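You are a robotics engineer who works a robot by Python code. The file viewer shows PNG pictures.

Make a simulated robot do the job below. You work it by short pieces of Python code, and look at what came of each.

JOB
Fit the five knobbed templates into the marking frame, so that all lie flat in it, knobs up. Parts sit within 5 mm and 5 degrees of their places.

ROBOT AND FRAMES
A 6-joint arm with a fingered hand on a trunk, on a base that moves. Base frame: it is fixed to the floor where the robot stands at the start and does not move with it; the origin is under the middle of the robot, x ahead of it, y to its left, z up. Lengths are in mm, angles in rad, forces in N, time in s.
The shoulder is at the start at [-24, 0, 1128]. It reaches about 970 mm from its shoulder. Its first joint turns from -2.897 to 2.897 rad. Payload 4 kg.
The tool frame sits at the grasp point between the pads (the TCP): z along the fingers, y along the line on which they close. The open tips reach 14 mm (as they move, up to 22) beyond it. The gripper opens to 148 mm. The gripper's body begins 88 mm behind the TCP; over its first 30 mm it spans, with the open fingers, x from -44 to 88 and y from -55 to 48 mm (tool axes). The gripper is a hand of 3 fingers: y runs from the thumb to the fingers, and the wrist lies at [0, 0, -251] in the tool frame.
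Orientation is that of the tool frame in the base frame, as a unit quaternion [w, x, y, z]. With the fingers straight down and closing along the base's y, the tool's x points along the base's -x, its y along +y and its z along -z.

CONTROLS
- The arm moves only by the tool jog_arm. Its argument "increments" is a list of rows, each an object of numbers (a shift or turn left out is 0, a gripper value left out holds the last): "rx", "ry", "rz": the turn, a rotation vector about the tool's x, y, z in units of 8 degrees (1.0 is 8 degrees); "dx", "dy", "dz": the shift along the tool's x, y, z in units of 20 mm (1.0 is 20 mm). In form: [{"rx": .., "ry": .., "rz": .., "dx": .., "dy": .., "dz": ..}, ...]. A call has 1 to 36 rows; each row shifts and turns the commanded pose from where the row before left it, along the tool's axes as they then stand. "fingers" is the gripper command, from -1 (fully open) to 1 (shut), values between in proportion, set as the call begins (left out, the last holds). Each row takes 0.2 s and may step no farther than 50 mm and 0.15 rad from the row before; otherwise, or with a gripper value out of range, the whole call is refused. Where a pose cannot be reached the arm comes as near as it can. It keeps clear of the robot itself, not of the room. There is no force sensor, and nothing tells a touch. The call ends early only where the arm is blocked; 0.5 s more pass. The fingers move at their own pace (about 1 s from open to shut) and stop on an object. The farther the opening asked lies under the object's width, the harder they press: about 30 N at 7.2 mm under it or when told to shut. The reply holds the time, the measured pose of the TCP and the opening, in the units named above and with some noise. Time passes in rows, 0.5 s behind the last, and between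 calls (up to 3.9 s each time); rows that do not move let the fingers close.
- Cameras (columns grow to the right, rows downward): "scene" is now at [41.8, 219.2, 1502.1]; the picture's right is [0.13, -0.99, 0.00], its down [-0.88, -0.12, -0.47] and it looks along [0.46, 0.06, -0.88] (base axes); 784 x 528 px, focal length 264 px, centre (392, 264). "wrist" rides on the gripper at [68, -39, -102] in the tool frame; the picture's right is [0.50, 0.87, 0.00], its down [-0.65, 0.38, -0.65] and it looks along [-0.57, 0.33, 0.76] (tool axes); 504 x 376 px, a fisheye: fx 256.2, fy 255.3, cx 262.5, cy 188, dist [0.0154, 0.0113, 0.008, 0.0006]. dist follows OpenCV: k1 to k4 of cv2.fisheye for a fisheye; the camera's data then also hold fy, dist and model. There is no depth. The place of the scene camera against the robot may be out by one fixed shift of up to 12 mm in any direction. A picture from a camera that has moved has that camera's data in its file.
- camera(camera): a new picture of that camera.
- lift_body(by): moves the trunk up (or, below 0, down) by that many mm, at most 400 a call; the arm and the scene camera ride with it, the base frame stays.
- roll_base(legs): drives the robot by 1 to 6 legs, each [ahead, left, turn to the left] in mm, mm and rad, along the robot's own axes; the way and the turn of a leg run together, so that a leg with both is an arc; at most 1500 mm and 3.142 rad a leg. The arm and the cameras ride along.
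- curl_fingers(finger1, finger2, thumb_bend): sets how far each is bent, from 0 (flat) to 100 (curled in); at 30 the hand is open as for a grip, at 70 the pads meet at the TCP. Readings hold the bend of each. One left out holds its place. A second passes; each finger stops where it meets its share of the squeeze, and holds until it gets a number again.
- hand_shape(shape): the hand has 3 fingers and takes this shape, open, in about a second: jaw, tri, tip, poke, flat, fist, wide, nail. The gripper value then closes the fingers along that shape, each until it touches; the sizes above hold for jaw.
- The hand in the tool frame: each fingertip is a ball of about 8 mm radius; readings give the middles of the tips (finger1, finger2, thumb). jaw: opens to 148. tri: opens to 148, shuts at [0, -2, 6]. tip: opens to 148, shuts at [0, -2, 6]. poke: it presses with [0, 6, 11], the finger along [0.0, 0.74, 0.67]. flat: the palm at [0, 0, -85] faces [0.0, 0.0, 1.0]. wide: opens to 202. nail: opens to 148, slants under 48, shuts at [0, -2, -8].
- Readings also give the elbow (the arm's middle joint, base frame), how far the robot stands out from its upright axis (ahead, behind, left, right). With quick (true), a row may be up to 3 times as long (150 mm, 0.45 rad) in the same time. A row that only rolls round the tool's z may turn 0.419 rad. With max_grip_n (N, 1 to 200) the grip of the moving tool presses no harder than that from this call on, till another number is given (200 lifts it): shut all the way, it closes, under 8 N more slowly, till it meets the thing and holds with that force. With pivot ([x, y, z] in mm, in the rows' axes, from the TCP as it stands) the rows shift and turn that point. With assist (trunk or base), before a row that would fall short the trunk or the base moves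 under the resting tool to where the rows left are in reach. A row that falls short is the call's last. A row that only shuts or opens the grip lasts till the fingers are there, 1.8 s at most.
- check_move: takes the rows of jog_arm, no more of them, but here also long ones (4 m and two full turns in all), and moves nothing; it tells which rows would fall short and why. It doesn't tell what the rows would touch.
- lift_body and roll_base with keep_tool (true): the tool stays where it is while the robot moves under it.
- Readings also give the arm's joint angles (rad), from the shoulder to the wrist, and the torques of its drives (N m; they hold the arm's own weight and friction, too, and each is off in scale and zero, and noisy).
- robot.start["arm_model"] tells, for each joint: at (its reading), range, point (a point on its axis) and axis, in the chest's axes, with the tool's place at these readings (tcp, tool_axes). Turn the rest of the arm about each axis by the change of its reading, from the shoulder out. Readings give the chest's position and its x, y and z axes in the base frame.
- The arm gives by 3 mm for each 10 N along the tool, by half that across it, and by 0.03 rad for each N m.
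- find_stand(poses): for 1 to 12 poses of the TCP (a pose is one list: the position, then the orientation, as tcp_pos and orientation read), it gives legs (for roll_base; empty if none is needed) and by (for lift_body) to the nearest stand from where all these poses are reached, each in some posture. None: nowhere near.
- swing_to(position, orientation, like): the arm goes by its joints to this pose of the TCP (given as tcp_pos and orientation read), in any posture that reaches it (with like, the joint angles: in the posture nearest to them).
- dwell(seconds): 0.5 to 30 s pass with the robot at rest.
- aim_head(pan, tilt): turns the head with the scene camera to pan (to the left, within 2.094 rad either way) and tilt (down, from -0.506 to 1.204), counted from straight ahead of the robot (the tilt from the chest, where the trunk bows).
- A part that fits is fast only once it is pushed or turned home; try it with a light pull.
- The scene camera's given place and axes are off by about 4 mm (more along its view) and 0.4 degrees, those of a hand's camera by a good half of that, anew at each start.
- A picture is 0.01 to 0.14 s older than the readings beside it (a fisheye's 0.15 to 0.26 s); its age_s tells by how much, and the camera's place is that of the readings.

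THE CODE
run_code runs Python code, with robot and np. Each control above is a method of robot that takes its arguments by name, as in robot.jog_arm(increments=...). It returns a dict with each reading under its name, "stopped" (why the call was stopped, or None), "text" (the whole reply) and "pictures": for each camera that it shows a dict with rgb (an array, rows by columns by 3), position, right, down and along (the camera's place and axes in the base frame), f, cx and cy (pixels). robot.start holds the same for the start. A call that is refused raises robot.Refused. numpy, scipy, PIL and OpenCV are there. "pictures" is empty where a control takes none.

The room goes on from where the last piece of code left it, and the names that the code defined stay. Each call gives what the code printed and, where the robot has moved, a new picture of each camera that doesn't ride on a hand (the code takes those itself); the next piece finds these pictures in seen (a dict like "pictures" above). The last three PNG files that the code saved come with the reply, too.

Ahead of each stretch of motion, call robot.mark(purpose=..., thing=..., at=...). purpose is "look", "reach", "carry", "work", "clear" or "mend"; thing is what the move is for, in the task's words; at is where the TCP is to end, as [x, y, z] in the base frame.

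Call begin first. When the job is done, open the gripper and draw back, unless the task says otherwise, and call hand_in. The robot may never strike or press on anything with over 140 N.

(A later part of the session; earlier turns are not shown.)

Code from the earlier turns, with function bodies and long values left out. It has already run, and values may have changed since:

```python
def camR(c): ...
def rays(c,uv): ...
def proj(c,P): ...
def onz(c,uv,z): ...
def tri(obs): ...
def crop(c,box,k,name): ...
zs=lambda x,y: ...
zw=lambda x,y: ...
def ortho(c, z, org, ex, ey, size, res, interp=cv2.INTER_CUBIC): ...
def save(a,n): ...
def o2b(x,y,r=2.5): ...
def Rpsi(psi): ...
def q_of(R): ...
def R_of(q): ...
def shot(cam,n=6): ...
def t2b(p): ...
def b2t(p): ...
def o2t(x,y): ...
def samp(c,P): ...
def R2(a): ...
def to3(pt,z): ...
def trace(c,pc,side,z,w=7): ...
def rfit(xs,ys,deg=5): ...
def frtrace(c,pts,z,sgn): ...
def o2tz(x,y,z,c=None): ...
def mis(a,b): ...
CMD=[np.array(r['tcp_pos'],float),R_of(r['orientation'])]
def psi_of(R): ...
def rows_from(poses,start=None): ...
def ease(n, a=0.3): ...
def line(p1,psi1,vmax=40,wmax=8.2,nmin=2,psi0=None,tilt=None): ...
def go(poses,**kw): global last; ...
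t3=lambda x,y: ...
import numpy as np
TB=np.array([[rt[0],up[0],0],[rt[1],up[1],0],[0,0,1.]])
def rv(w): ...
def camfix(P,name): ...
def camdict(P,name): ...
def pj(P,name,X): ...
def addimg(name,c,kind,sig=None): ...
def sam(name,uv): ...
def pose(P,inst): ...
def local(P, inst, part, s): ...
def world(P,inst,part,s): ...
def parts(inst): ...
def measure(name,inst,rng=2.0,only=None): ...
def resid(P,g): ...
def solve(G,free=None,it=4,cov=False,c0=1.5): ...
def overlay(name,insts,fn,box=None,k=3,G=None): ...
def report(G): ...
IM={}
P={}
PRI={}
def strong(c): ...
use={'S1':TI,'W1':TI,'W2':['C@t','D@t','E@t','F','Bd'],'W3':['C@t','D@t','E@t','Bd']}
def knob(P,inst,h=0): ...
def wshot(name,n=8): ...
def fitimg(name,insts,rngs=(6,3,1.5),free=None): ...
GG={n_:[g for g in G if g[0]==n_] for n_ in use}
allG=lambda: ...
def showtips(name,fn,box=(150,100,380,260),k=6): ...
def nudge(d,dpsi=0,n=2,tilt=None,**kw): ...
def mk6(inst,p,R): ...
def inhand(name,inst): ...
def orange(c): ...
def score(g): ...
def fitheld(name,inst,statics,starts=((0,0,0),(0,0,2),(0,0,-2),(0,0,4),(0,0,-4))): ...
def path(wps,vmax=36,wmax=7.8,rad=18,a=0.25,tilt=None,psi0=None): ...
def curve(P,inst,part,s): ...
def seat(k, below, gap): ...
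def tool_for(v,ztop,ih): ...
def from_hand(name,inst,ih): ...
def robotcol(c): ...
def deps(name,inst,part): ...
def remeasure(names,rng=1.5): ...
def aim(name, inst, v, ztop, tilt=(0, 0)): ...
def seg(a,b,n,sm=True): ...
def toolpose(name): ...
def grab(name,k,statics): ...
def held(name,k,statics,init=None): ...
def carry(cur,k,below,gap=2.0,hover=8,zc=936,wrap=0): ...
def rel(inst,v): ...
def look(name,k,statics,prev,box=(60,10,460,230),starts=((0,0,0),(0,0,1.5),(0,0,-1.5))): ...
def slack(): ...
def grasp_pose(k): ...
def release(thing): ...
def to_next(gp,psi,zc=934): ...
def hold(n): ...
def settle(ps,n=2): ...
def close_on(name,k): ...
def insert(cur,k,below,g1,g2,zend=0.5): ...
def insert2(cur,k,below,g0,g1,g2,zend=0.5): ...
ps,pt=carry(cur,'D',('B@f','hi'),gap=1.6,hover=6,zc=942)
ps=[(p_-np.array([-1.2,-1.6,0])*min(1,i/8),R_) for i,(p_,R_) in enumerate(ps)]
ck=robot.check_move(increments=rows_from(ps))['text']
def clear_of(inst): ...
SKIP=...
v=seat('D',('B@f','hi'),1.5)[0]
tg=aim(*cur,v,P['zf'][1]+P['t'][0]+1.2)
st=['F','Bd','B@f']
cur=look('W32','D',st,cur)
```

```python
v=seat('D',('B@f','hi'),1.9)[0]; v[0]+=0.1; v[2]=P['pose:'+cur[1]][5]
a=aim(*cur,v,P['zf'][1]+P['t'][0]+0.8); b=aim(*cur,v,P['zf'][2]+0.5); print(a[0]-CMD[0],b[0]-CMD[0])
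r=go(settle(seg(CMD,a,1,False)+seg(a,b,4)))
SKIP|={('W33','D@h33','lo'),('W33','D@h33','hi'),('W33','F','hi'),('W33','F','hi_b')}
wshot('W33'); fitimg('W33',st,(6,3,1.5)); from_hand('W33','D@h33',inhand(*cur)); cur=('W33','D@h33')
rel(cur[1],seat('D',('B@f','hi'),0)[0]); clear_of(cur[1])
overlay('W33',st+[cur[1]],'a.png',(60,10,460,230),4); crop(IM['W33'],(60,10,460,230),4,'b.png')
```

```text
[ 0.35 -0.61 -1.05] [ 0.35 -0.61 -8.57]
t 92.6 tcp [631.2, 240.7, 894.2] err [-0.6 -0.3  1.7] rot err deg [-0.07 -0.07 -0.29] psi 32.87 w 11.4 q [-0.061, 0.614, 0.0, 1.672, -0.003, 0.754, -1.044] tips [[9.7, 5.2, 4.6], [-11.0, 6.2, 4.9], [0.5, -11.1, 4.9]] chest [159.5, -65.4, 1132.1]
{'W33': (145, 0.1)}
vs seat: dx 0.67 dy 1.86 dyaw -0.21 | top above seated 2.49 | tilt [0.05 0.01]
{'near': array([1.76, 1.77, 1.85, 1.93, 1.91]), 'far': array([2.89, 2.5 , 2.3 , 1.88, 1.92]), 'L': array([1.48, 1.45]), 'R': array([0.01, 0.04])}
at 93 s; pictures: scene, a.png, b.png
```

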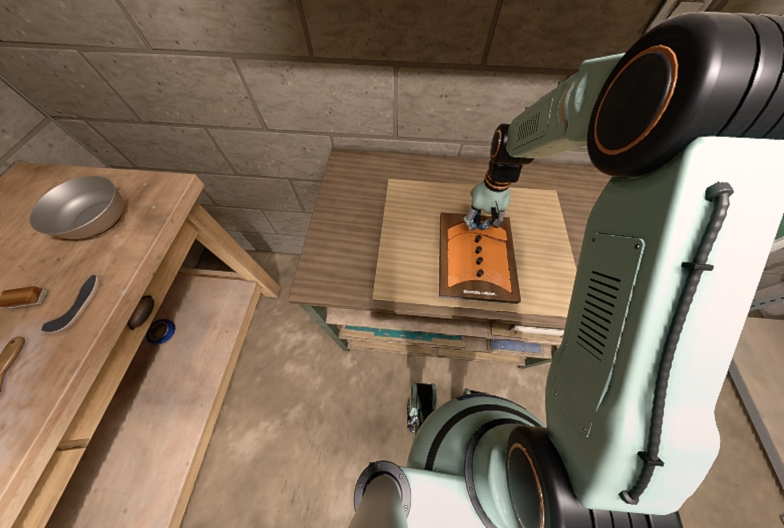

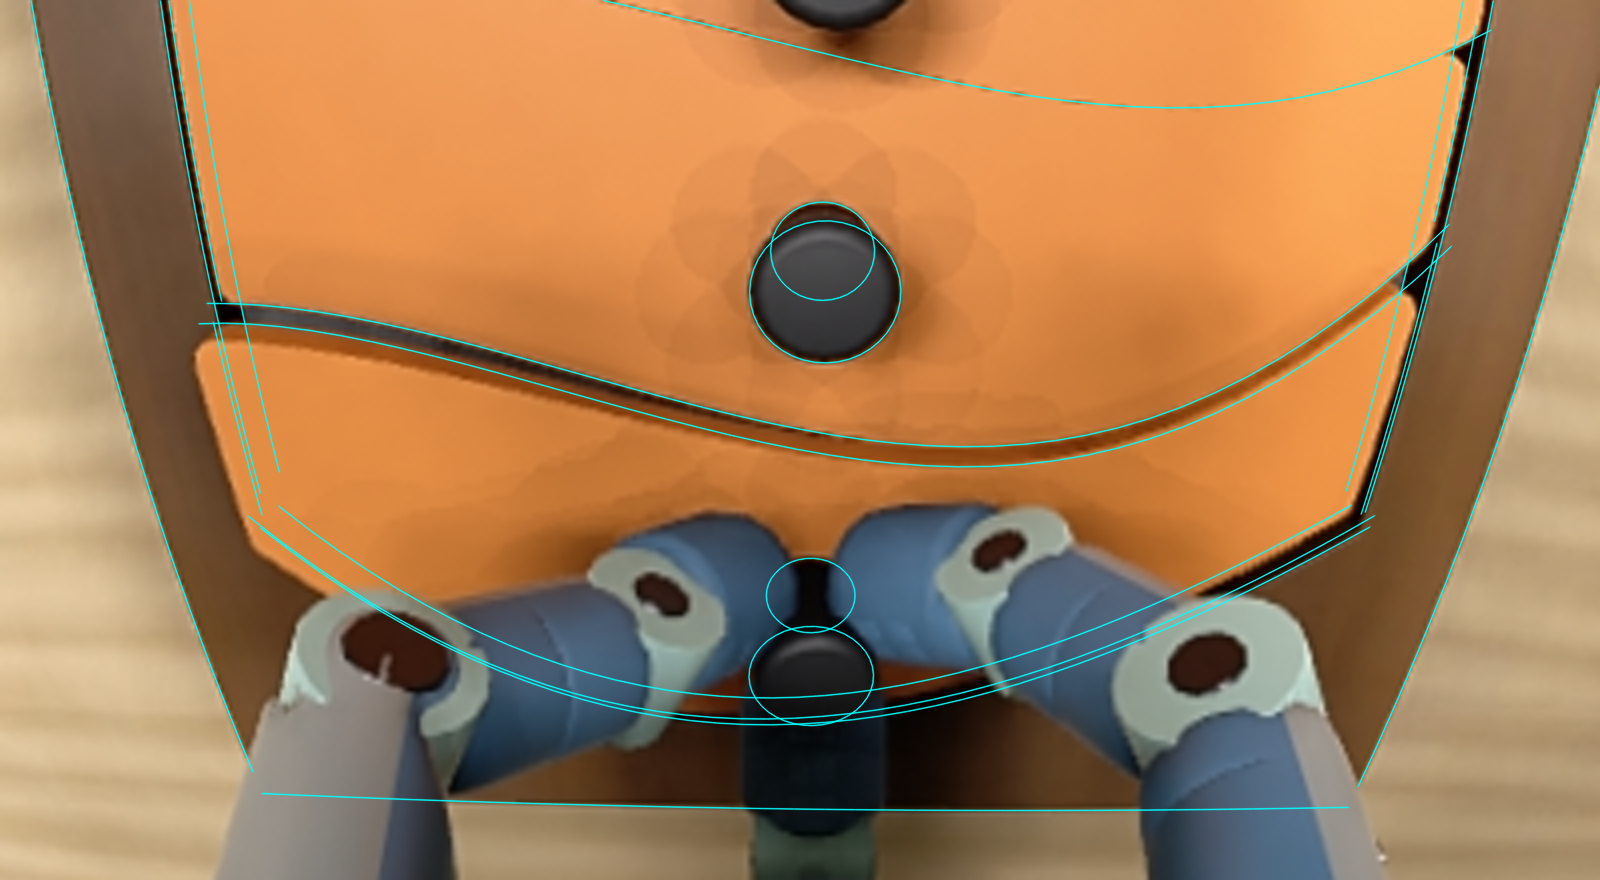

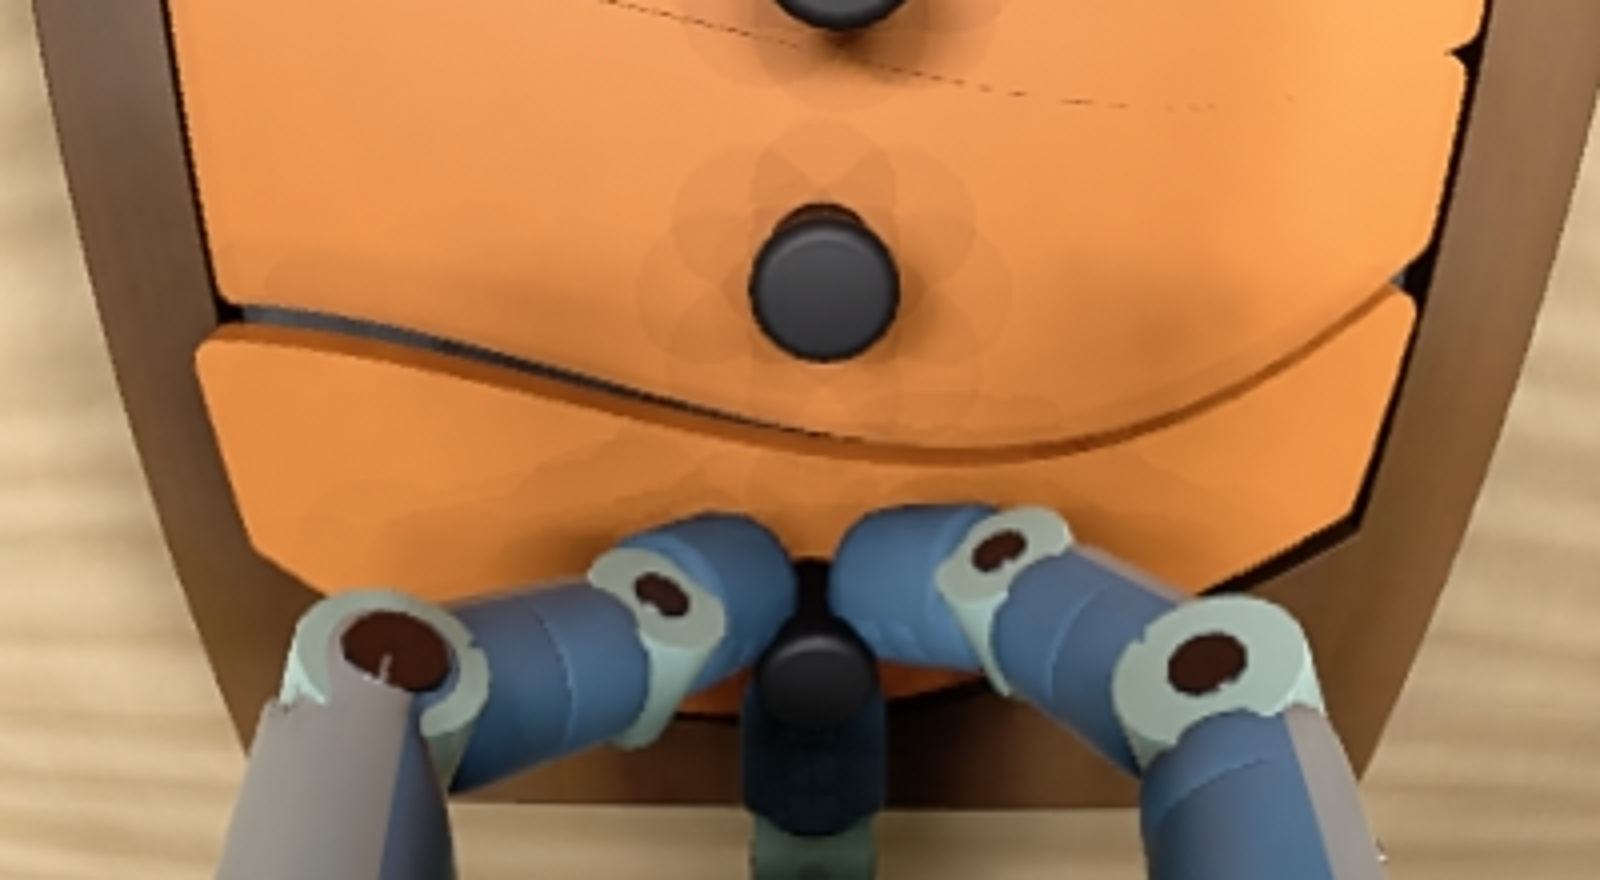

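```python
SKIP-={('W33','D@h33','lo'),('W33','D@h33','hi')}
P['pose:D@h33'][2]=877; P['pose:D@h33'][4]=-2.6; PRI['pose:D@h33']=(P['pose:D@h33'].copy(),np.array([10,10,5,4,4,10.]))
g=fitheld('W33','D@h33',st,starts=((0,0,0),(0,0,1),(0,0,-1),(1,0,0),(0,1,0)))
rel(cur[1],seat('D',('B@f','hi'),0)[0]); clear_of(cur[1]); print(inhand(*cur)[0])
for part in 'LR':
    X,N,D=world(P,cur[1],part,np.array([-.7,.7])); F=P['pose:F']
    print(part,'bottom z over floor',(X+D)[:,2]-(P['zf'][2]-P['t'][0]),'bottom x clearance',P['W'][0]/2-np.abs((((X+D)[:,:2]-F[:2])@R2(np.radians(F[2])))[:,0]))
overlay('W33',st+[cur[1]],'a.png',(60,10,460,230),4,g)
```

```text
{'W33': (145, 0.1)}
{'W33': (197, 0.1)}
D@h33 [126.05 663.31 875.92  -3.74  -2.41   0.52] +- [0.26 0.19 0.26 0.43 0.43 0.3 ] score 38 img [-0.44 -1.   -0.02  0.01 -0.08  0.11]
vs seat: dx 1.00 dy 1.59 dyaw 0.10 | top above seated 2.67 | tilt [-3.74 -2.41]
{'near': array([0.45, 1.16, 1.7 , 2.12, 2.29]), 'far': array([3.95, 3.19, 2.64, 1.86, 1.42]), 'L': array([2.09, 1.94]), 'R': array([-0.4, -0.3])}
[-0.65 -0.95 18.07]
L bottom z over floor [2.82 0.93] bottom x clearance [2.34 2.19]
R bottom z over floor [8.6  7.23] bottom x clearance [-0.66 -0.55]
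at 93 s; pictures: a.png
```

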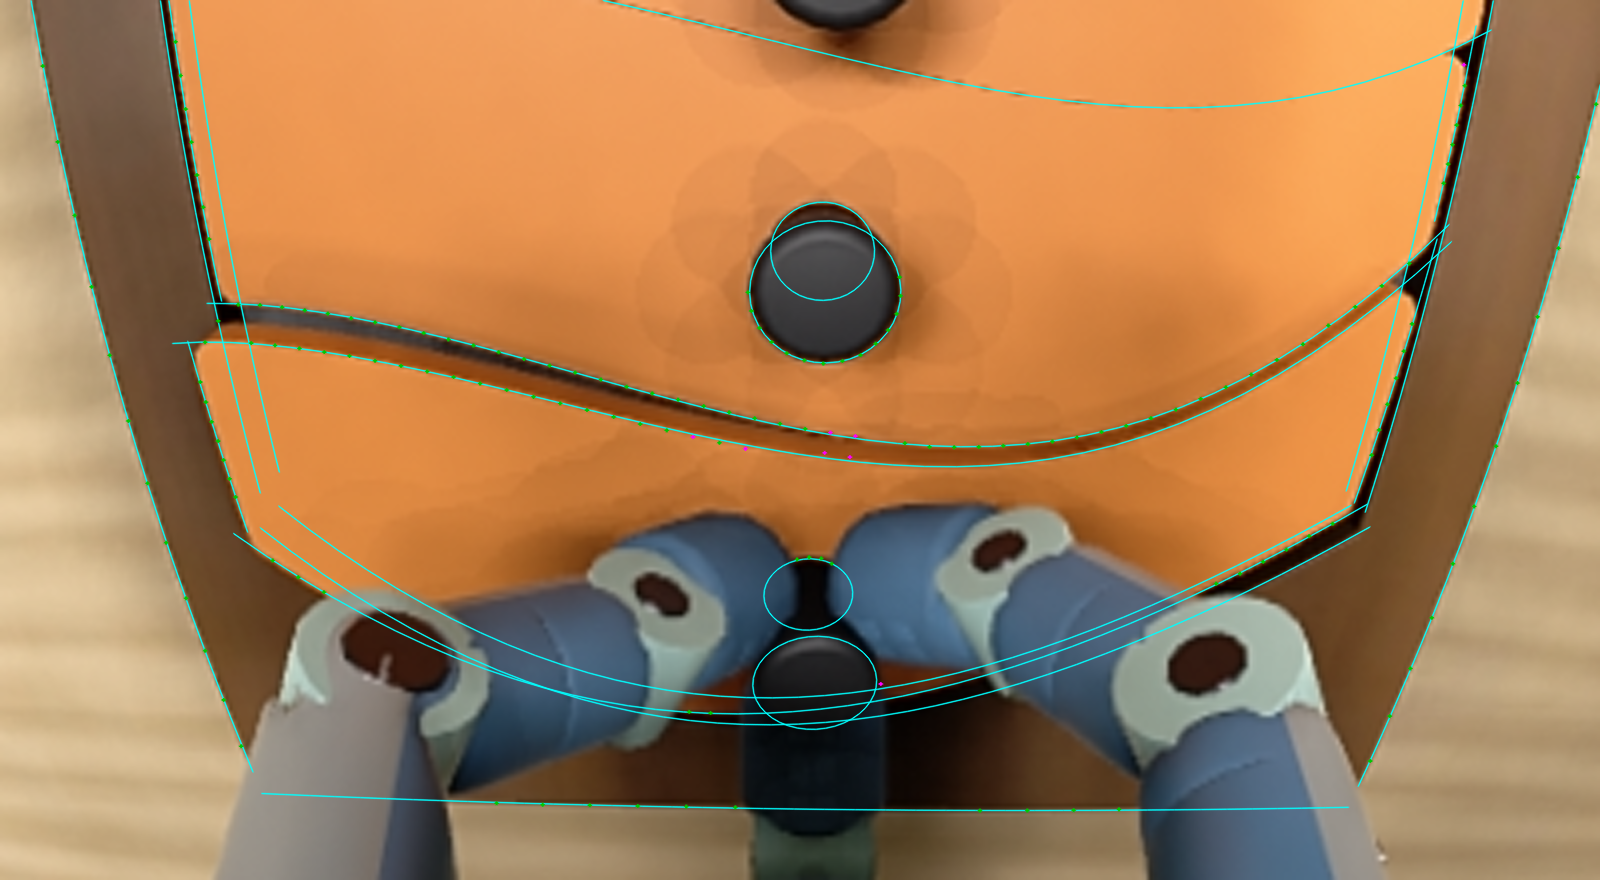

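```python
p0,R0=CMD[0].copy(),CMD[1]
robot.mark(purpose='mend',thing='fifth template: slide its right end off the rim into the slot',at=[float(x) for x in p0+TB@[-2,.3,0]])
r=go(settle([(p0+TB@np.array(d),R0) for d in([-.6,.1,1.0],[-1.5,.2,1.3],[-2.0,.3,1.2],[-2.0,.3,.5],[-2.0,.3,0.])]))
wshot('W34'); fitimg('W34',st,(6,3,1.5))
crop(IM['W34'],(60,10,460,230),4,'b.png')
```

```text
t 94.1 tcp [630.5, 241.2, 892.7] err [-0.5 -1.7  0.2] rot err deg [-0.19  0.04 -0.18] psi 32.98 w 10.6 q [-0.065, 0.616, 0.0, 1.674, -0.003, 0.75, -1.04] tips [[9.7, 5.2, 4.6], [-11.0, 6.2, 4.9], [-0.4, -12.4, 5.6]] chest [159.8, -65.4, 1132.1]
{'W34': (147, 0.09)}
at 94 s; pictures: scene, b.png
```

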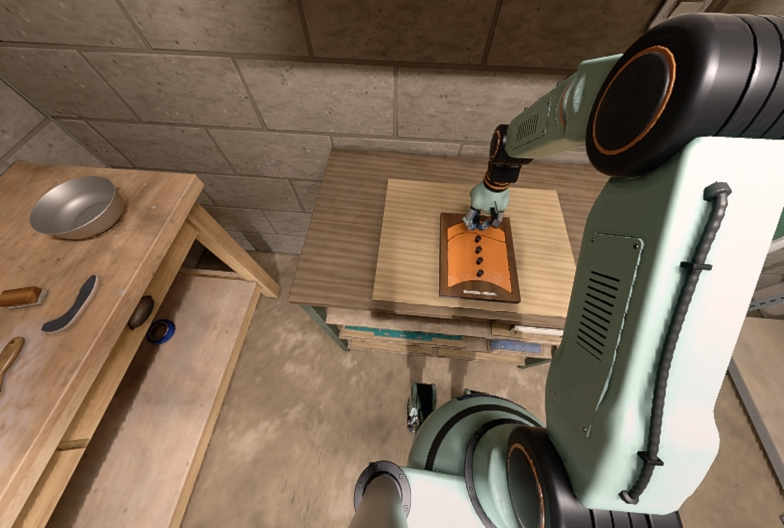

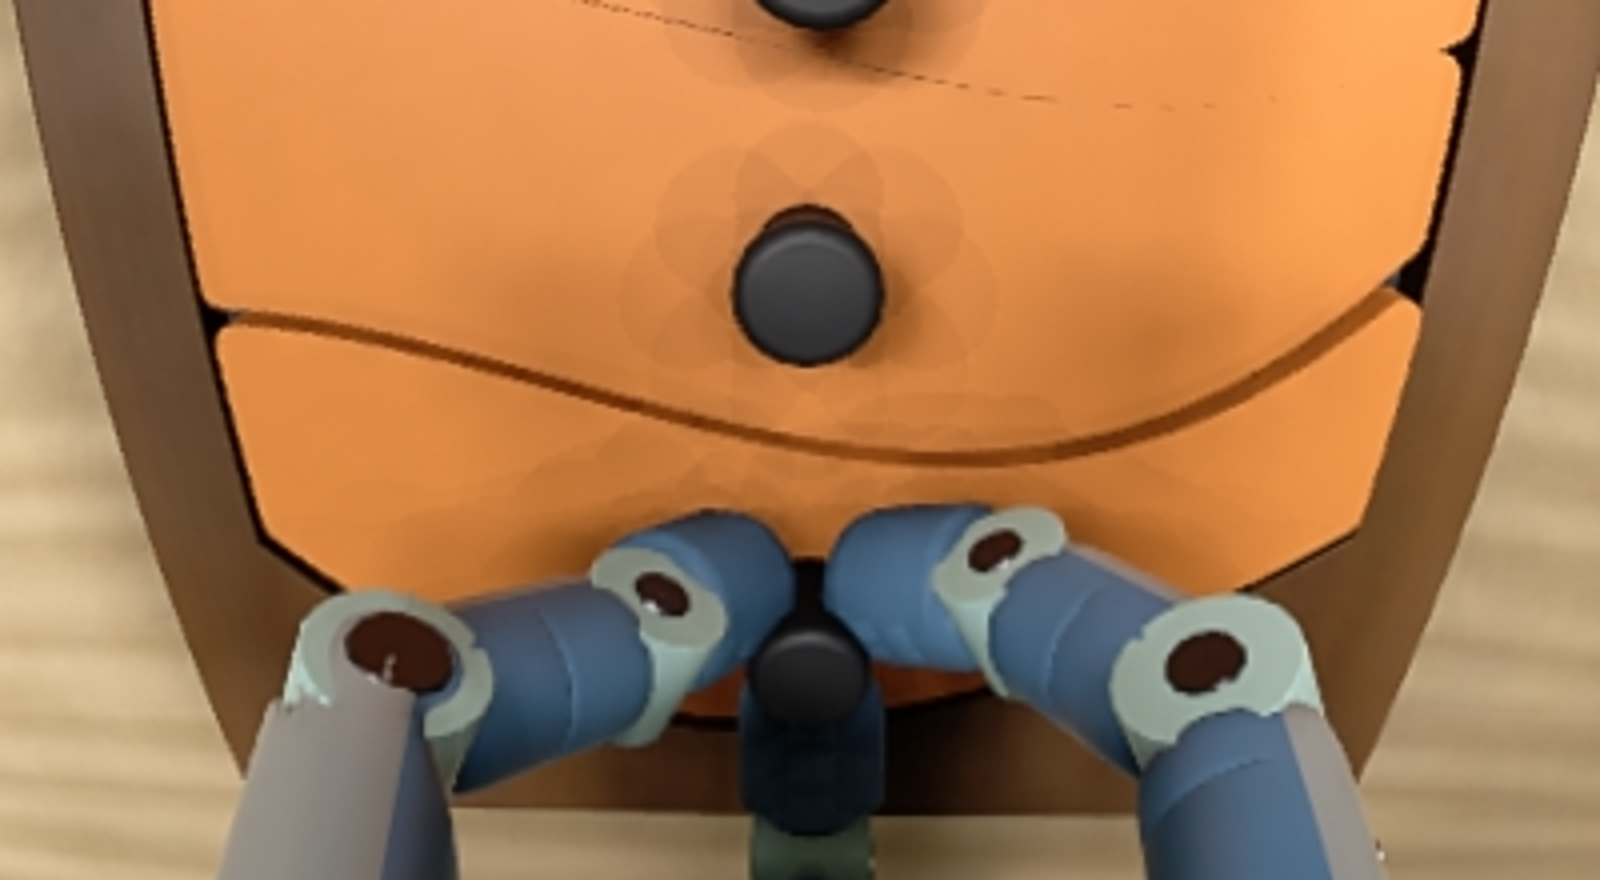

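```python
from_hand('W34','D@h34',inhand('W32','D@h32')); cur=('W34','D@h34')
SKIP|={('W34','F','hi'),('W34','F','hi_b')}
g=fitheld('W34','D@h34',st,starts=((0,0,0),(0,0,1),(0,0,-1)))
rel(cur[1],seat('D',('B@f','hi'),0)[0]); clear_of(cur[1]); print(inhand(*cur)[0])
for part in 'LR':
    X,N,D=world(P,cur[1],part,np.array([-.7,.7]))
    print(part,'bottom z over floor',(X+D)[:,2]-(P['zf'][2]-P['t'][0]))
overlay('W34',st+[cur[1]],'a.png',(60,10,460,230),4,g)
```

```text
{'W34': (144, 0.09)}
{'W34': (172, 0.09)}
D@h34 [124.12 663.13 874.64  -0.63   0.53   0.67] +- [0.17 0.26 0.33 0.55 0.3  0.32] score 23 img [-0.31 -0.74  1.09  0.04  0.01 -0.03]
vs seat: dx -0.93 dy 1.41 dyaw 0.25 | top above seated 1.39 | tilt [-0.63  0.53]
{'near': array([2.07, 1.48, 1.16, 1.33, 1.82]), 'far': array([2.85, 2.45, 2.57, 2.66, 3.19]), 'L': array([0.32, 0.05]), 'R': array([1.29, 1.49])}
[-0.45 -0.85 17.85]
L bottom z over floor [2.71 2.4 ]
R bottom z over floor [1.07 0.84]
at 94 s; pictures: a.png
```

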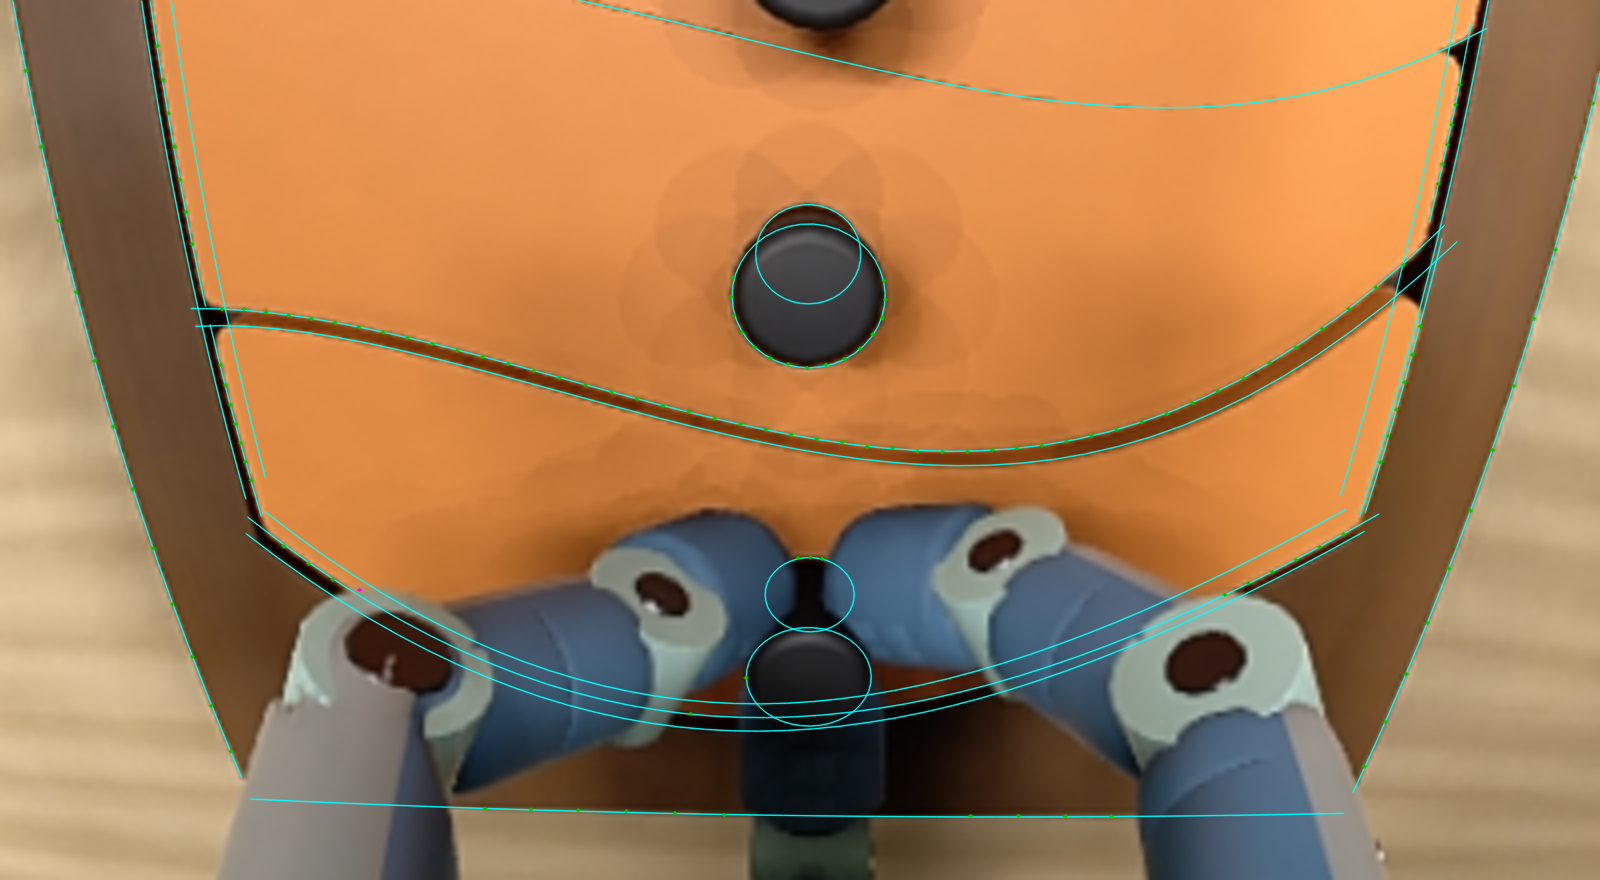

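```python
p1=CMD[0]+TB@np.array([0.5,0,-1.3])
robot.mark(purpose='carry',thing='fifth template down onto the floor of the marking frame',at=[float(x) for x in p1])
r=go(seg(CMD,(p1,CMD[1]),2))
r=release('fifth template')
p0=CMD[0].copy(); ps0=psi_of(CMD[1])
end=TB@np.array([135,520,1020.])
robot.mark(purpose='clear',thing='marking frame with the five templates',at=[float(x) for x in end])
ps=path([np.r_[p0[:2],950,ps0],np.r_[end,31.5]],rad=25,a=0.3)
r=go(ps[:3])  if False else None
r=go(settle(ps),fingers=0.5) if False else None
print(len(ps)); 
for p_,R_ in ps: print(p_)
r=go(settle(ps),fingers=-1)
wshot('W35'); crop(IM['W35'],(0,0,504,376),3,'w.png')
```

```text
t 94.7 tcp [630.7, 242.1, 890.9] err [-0.6 -0.3 -0.3] rot err deg [-0.19  0.04 -0.18] psi 32.98 w 10.9 q [-0.063, 0.618, 0.0, 1.674, -0.003, 0.749, -1.042] tips [[9.7, 5.2, 4.6], [-9.1, 5.9, 4.4], [0.1, -11.5, 5.2]] chest [159.7, -65.3, 1132.1]
t 96.8 tcp [629.9, 242.1, 894.9] err [-1.4 -0.3  0.2] rot err deg [-0.19  0.04 -0.18] psi 32.98 w 37.9 q [-0.063, 0.611, 0.0, 1.674, -0.002, 0.756, -1.042] tips [[23.1, 13.6, 5.5], [-24.2, 14.0, 6.5], [0.8, -26.8, 5.5]] chest [159.6, -65.3, 1132.1]
10
[631.3  242.45 900.13]
[631.3  242.45 915.06]
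[629.57 241.18 935.34]
[617.76 232.55 954.2 ]
[598.74 218.63 969.24]
[577.25 202.92 982.23]
[555.65 187.12 995.11]
[ 534.78  171.85 1007.56]
[ 519.5   160.68 1016.67]
[ 513.91  156.59 1020.  ]
t 99.3 tcp [511.8, 156.5, 1019.7] err [-2.1 -0.1 -0.3] rot err deg [ 0.11  0.12 -0.01] psi 31.49 w 147.8 q [-0.052, 0.077, 0.0, 2.147, -0.007, 0.787, -1.025] tips [[70.6, 41.9, 6.3], [-70.8, 40.9, 6.0], [0.9, -81.8, 5.9]] chest [159.7, -65.2, 1132.1]
at 99 s; pictures: scene, w.png
```

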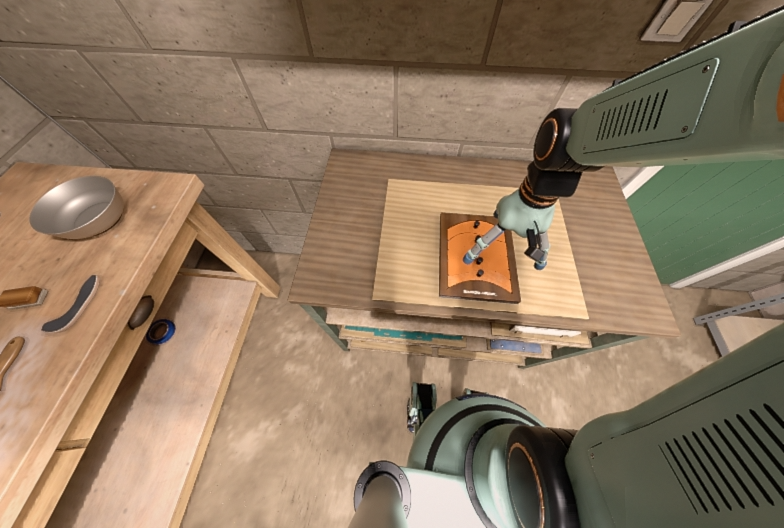

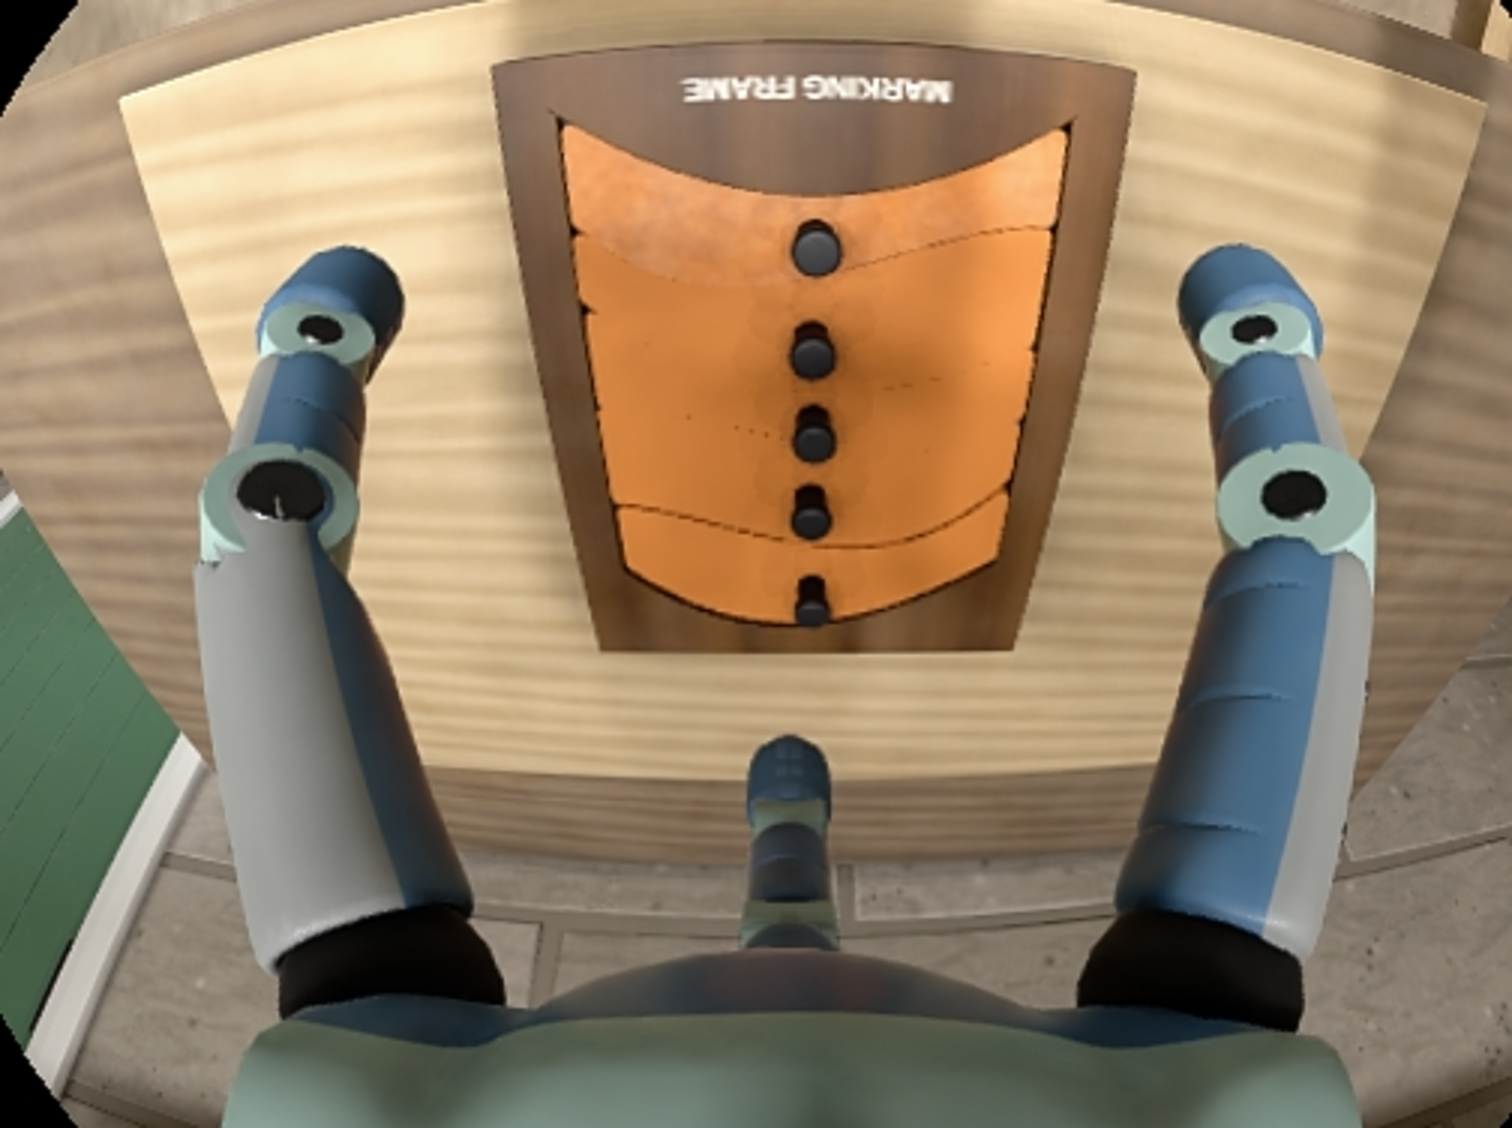

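```python
SKIP|={('W35','F','hi_b'),('W35','F','L_b'),('W35','F','R_b')}
fitimg('W35',['F','Bd'],(5,3,1.5))
P['pose:D@f']=P['pose:D@h34'][[0,1,5]].copy()
F=P['pose:F']; y=P['Flo'][0]; gap=slack()/6; insts=[]; gs=[]
for k in 'ECABD':
    y+=gap; yn=y-P[k+'lo'][0]; y=yn+P[k+'hi'][0]
    inst=k+'@z'; mk6(inst,*pose(P,k+'@f')); PRI['pose:'+inst]=(P['pose:'+inst].copy(),np.array([10,10,5,1.5,4,1.]))
    SKIP|={(inst,'lo')}|({(inst,'hi')} if k!='D' else set())
    g=fitimg('W35',[inst],(2.5,1.5),free=lambda q:q=='pose:'+inst); gs+=g; insts.append(inst)
    w=P['pose:'+inst]; l=(w[:2]-F[:2])@R2(np.radians(F[2]))
    print(k,'dx %.1f dy %.1f yaw %.1f | top vs rim %.1f | tilt'%(l[0],l[1]-yn,w[5]-F[2],w[2]-P['zf'][1]),w[3:5])
crop(IM['W35'],(155,5,390,225),6,'a.png')
```

```text
{'W35': (201, 0.12)}
{'W35': (28, 0.09)}
E dx 0.1 dy -0.4 yaw -0.2 | top vs rim -2.0 | tilt [ 0.26 -0.05]
{'W35': (34, 0.07)}
C dx 0.8 dy -1.0 yaw -0.5 | top vs rim -1.8 | tilt [ 0.24 -0.14]
{'W35': (35, 0.08)}
A dx -0.1 dy -1.6 yaw -0.1 | top vs rim -1.8 | tilt [ 0.58 -0.  ]
{'W35': (35, 0.11)}
B dx 0.4 dy -2.3 yaw 0.1 | top vs rim -1.5 | tilt [1.18 0.15]
{'W35': (66, 0.08)}
D dx -0.9 dy -1.7 yaw 0.2 | top vs rim -1.3 | tilt [-0.24 -0.01]
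at 99 s; pictures: a.png
```

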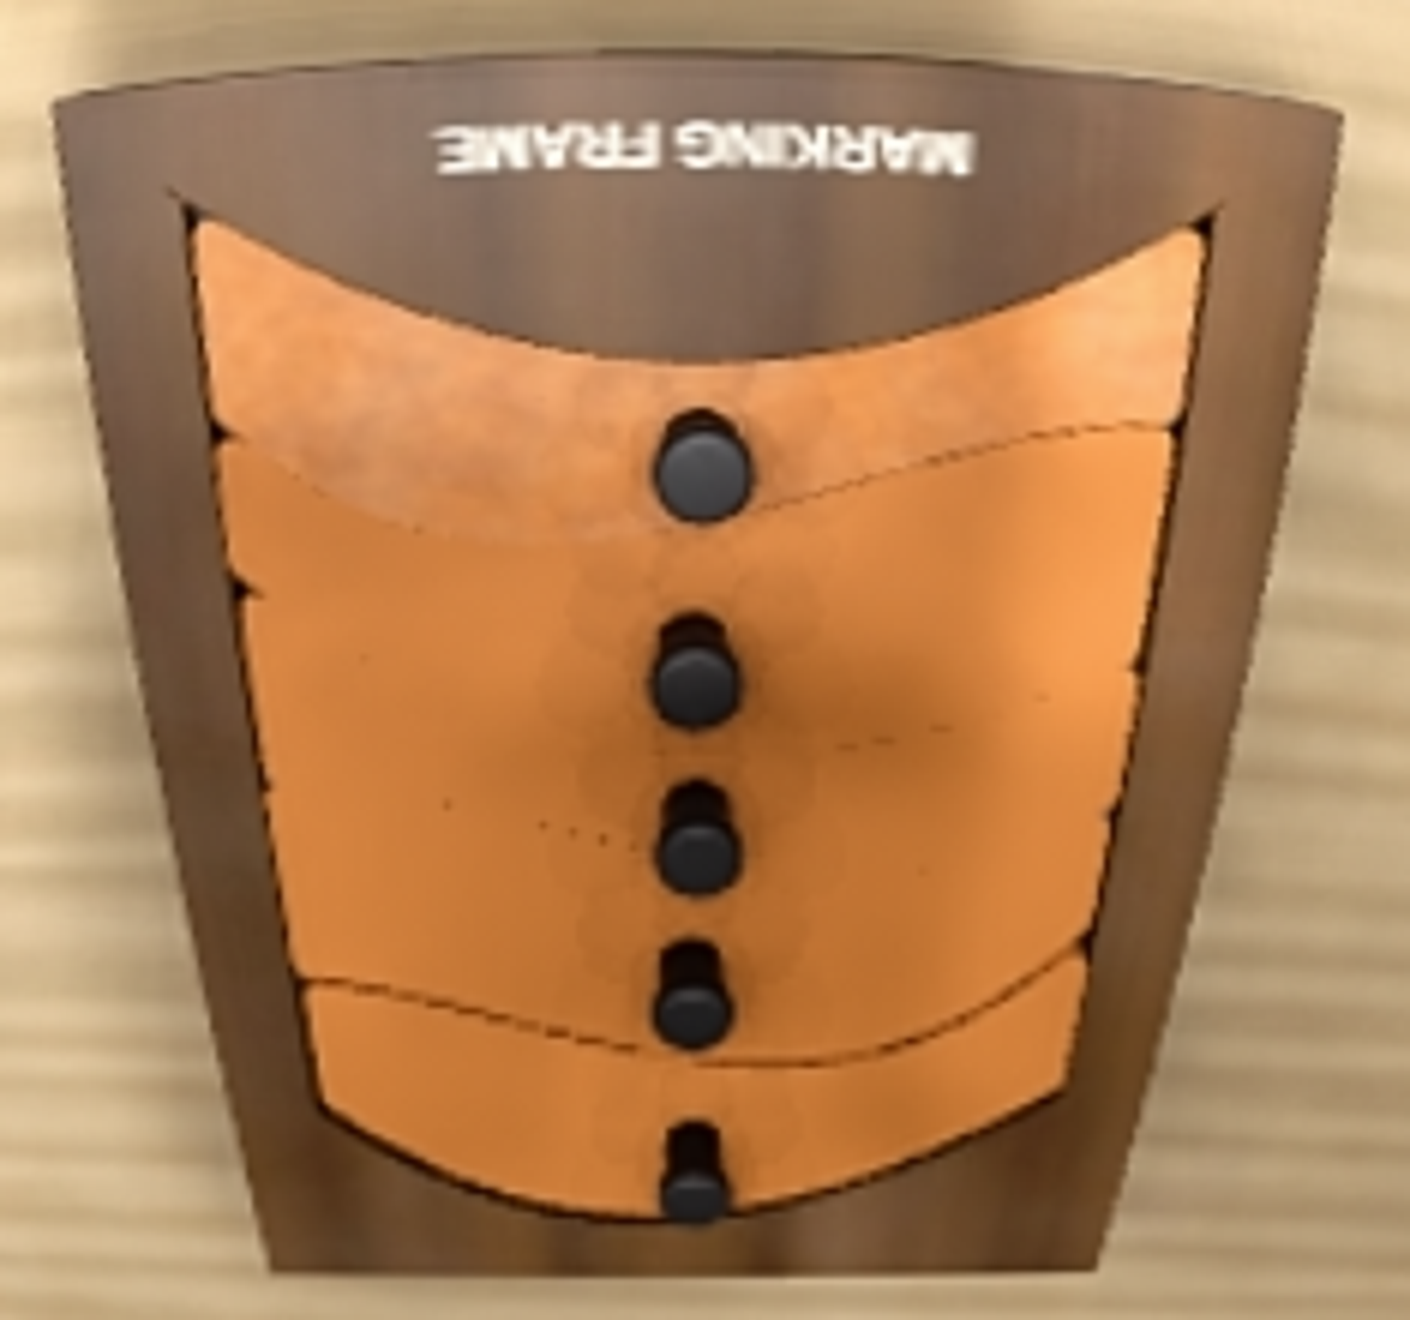

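Request:
hand_in()

```text
Handed in.
```

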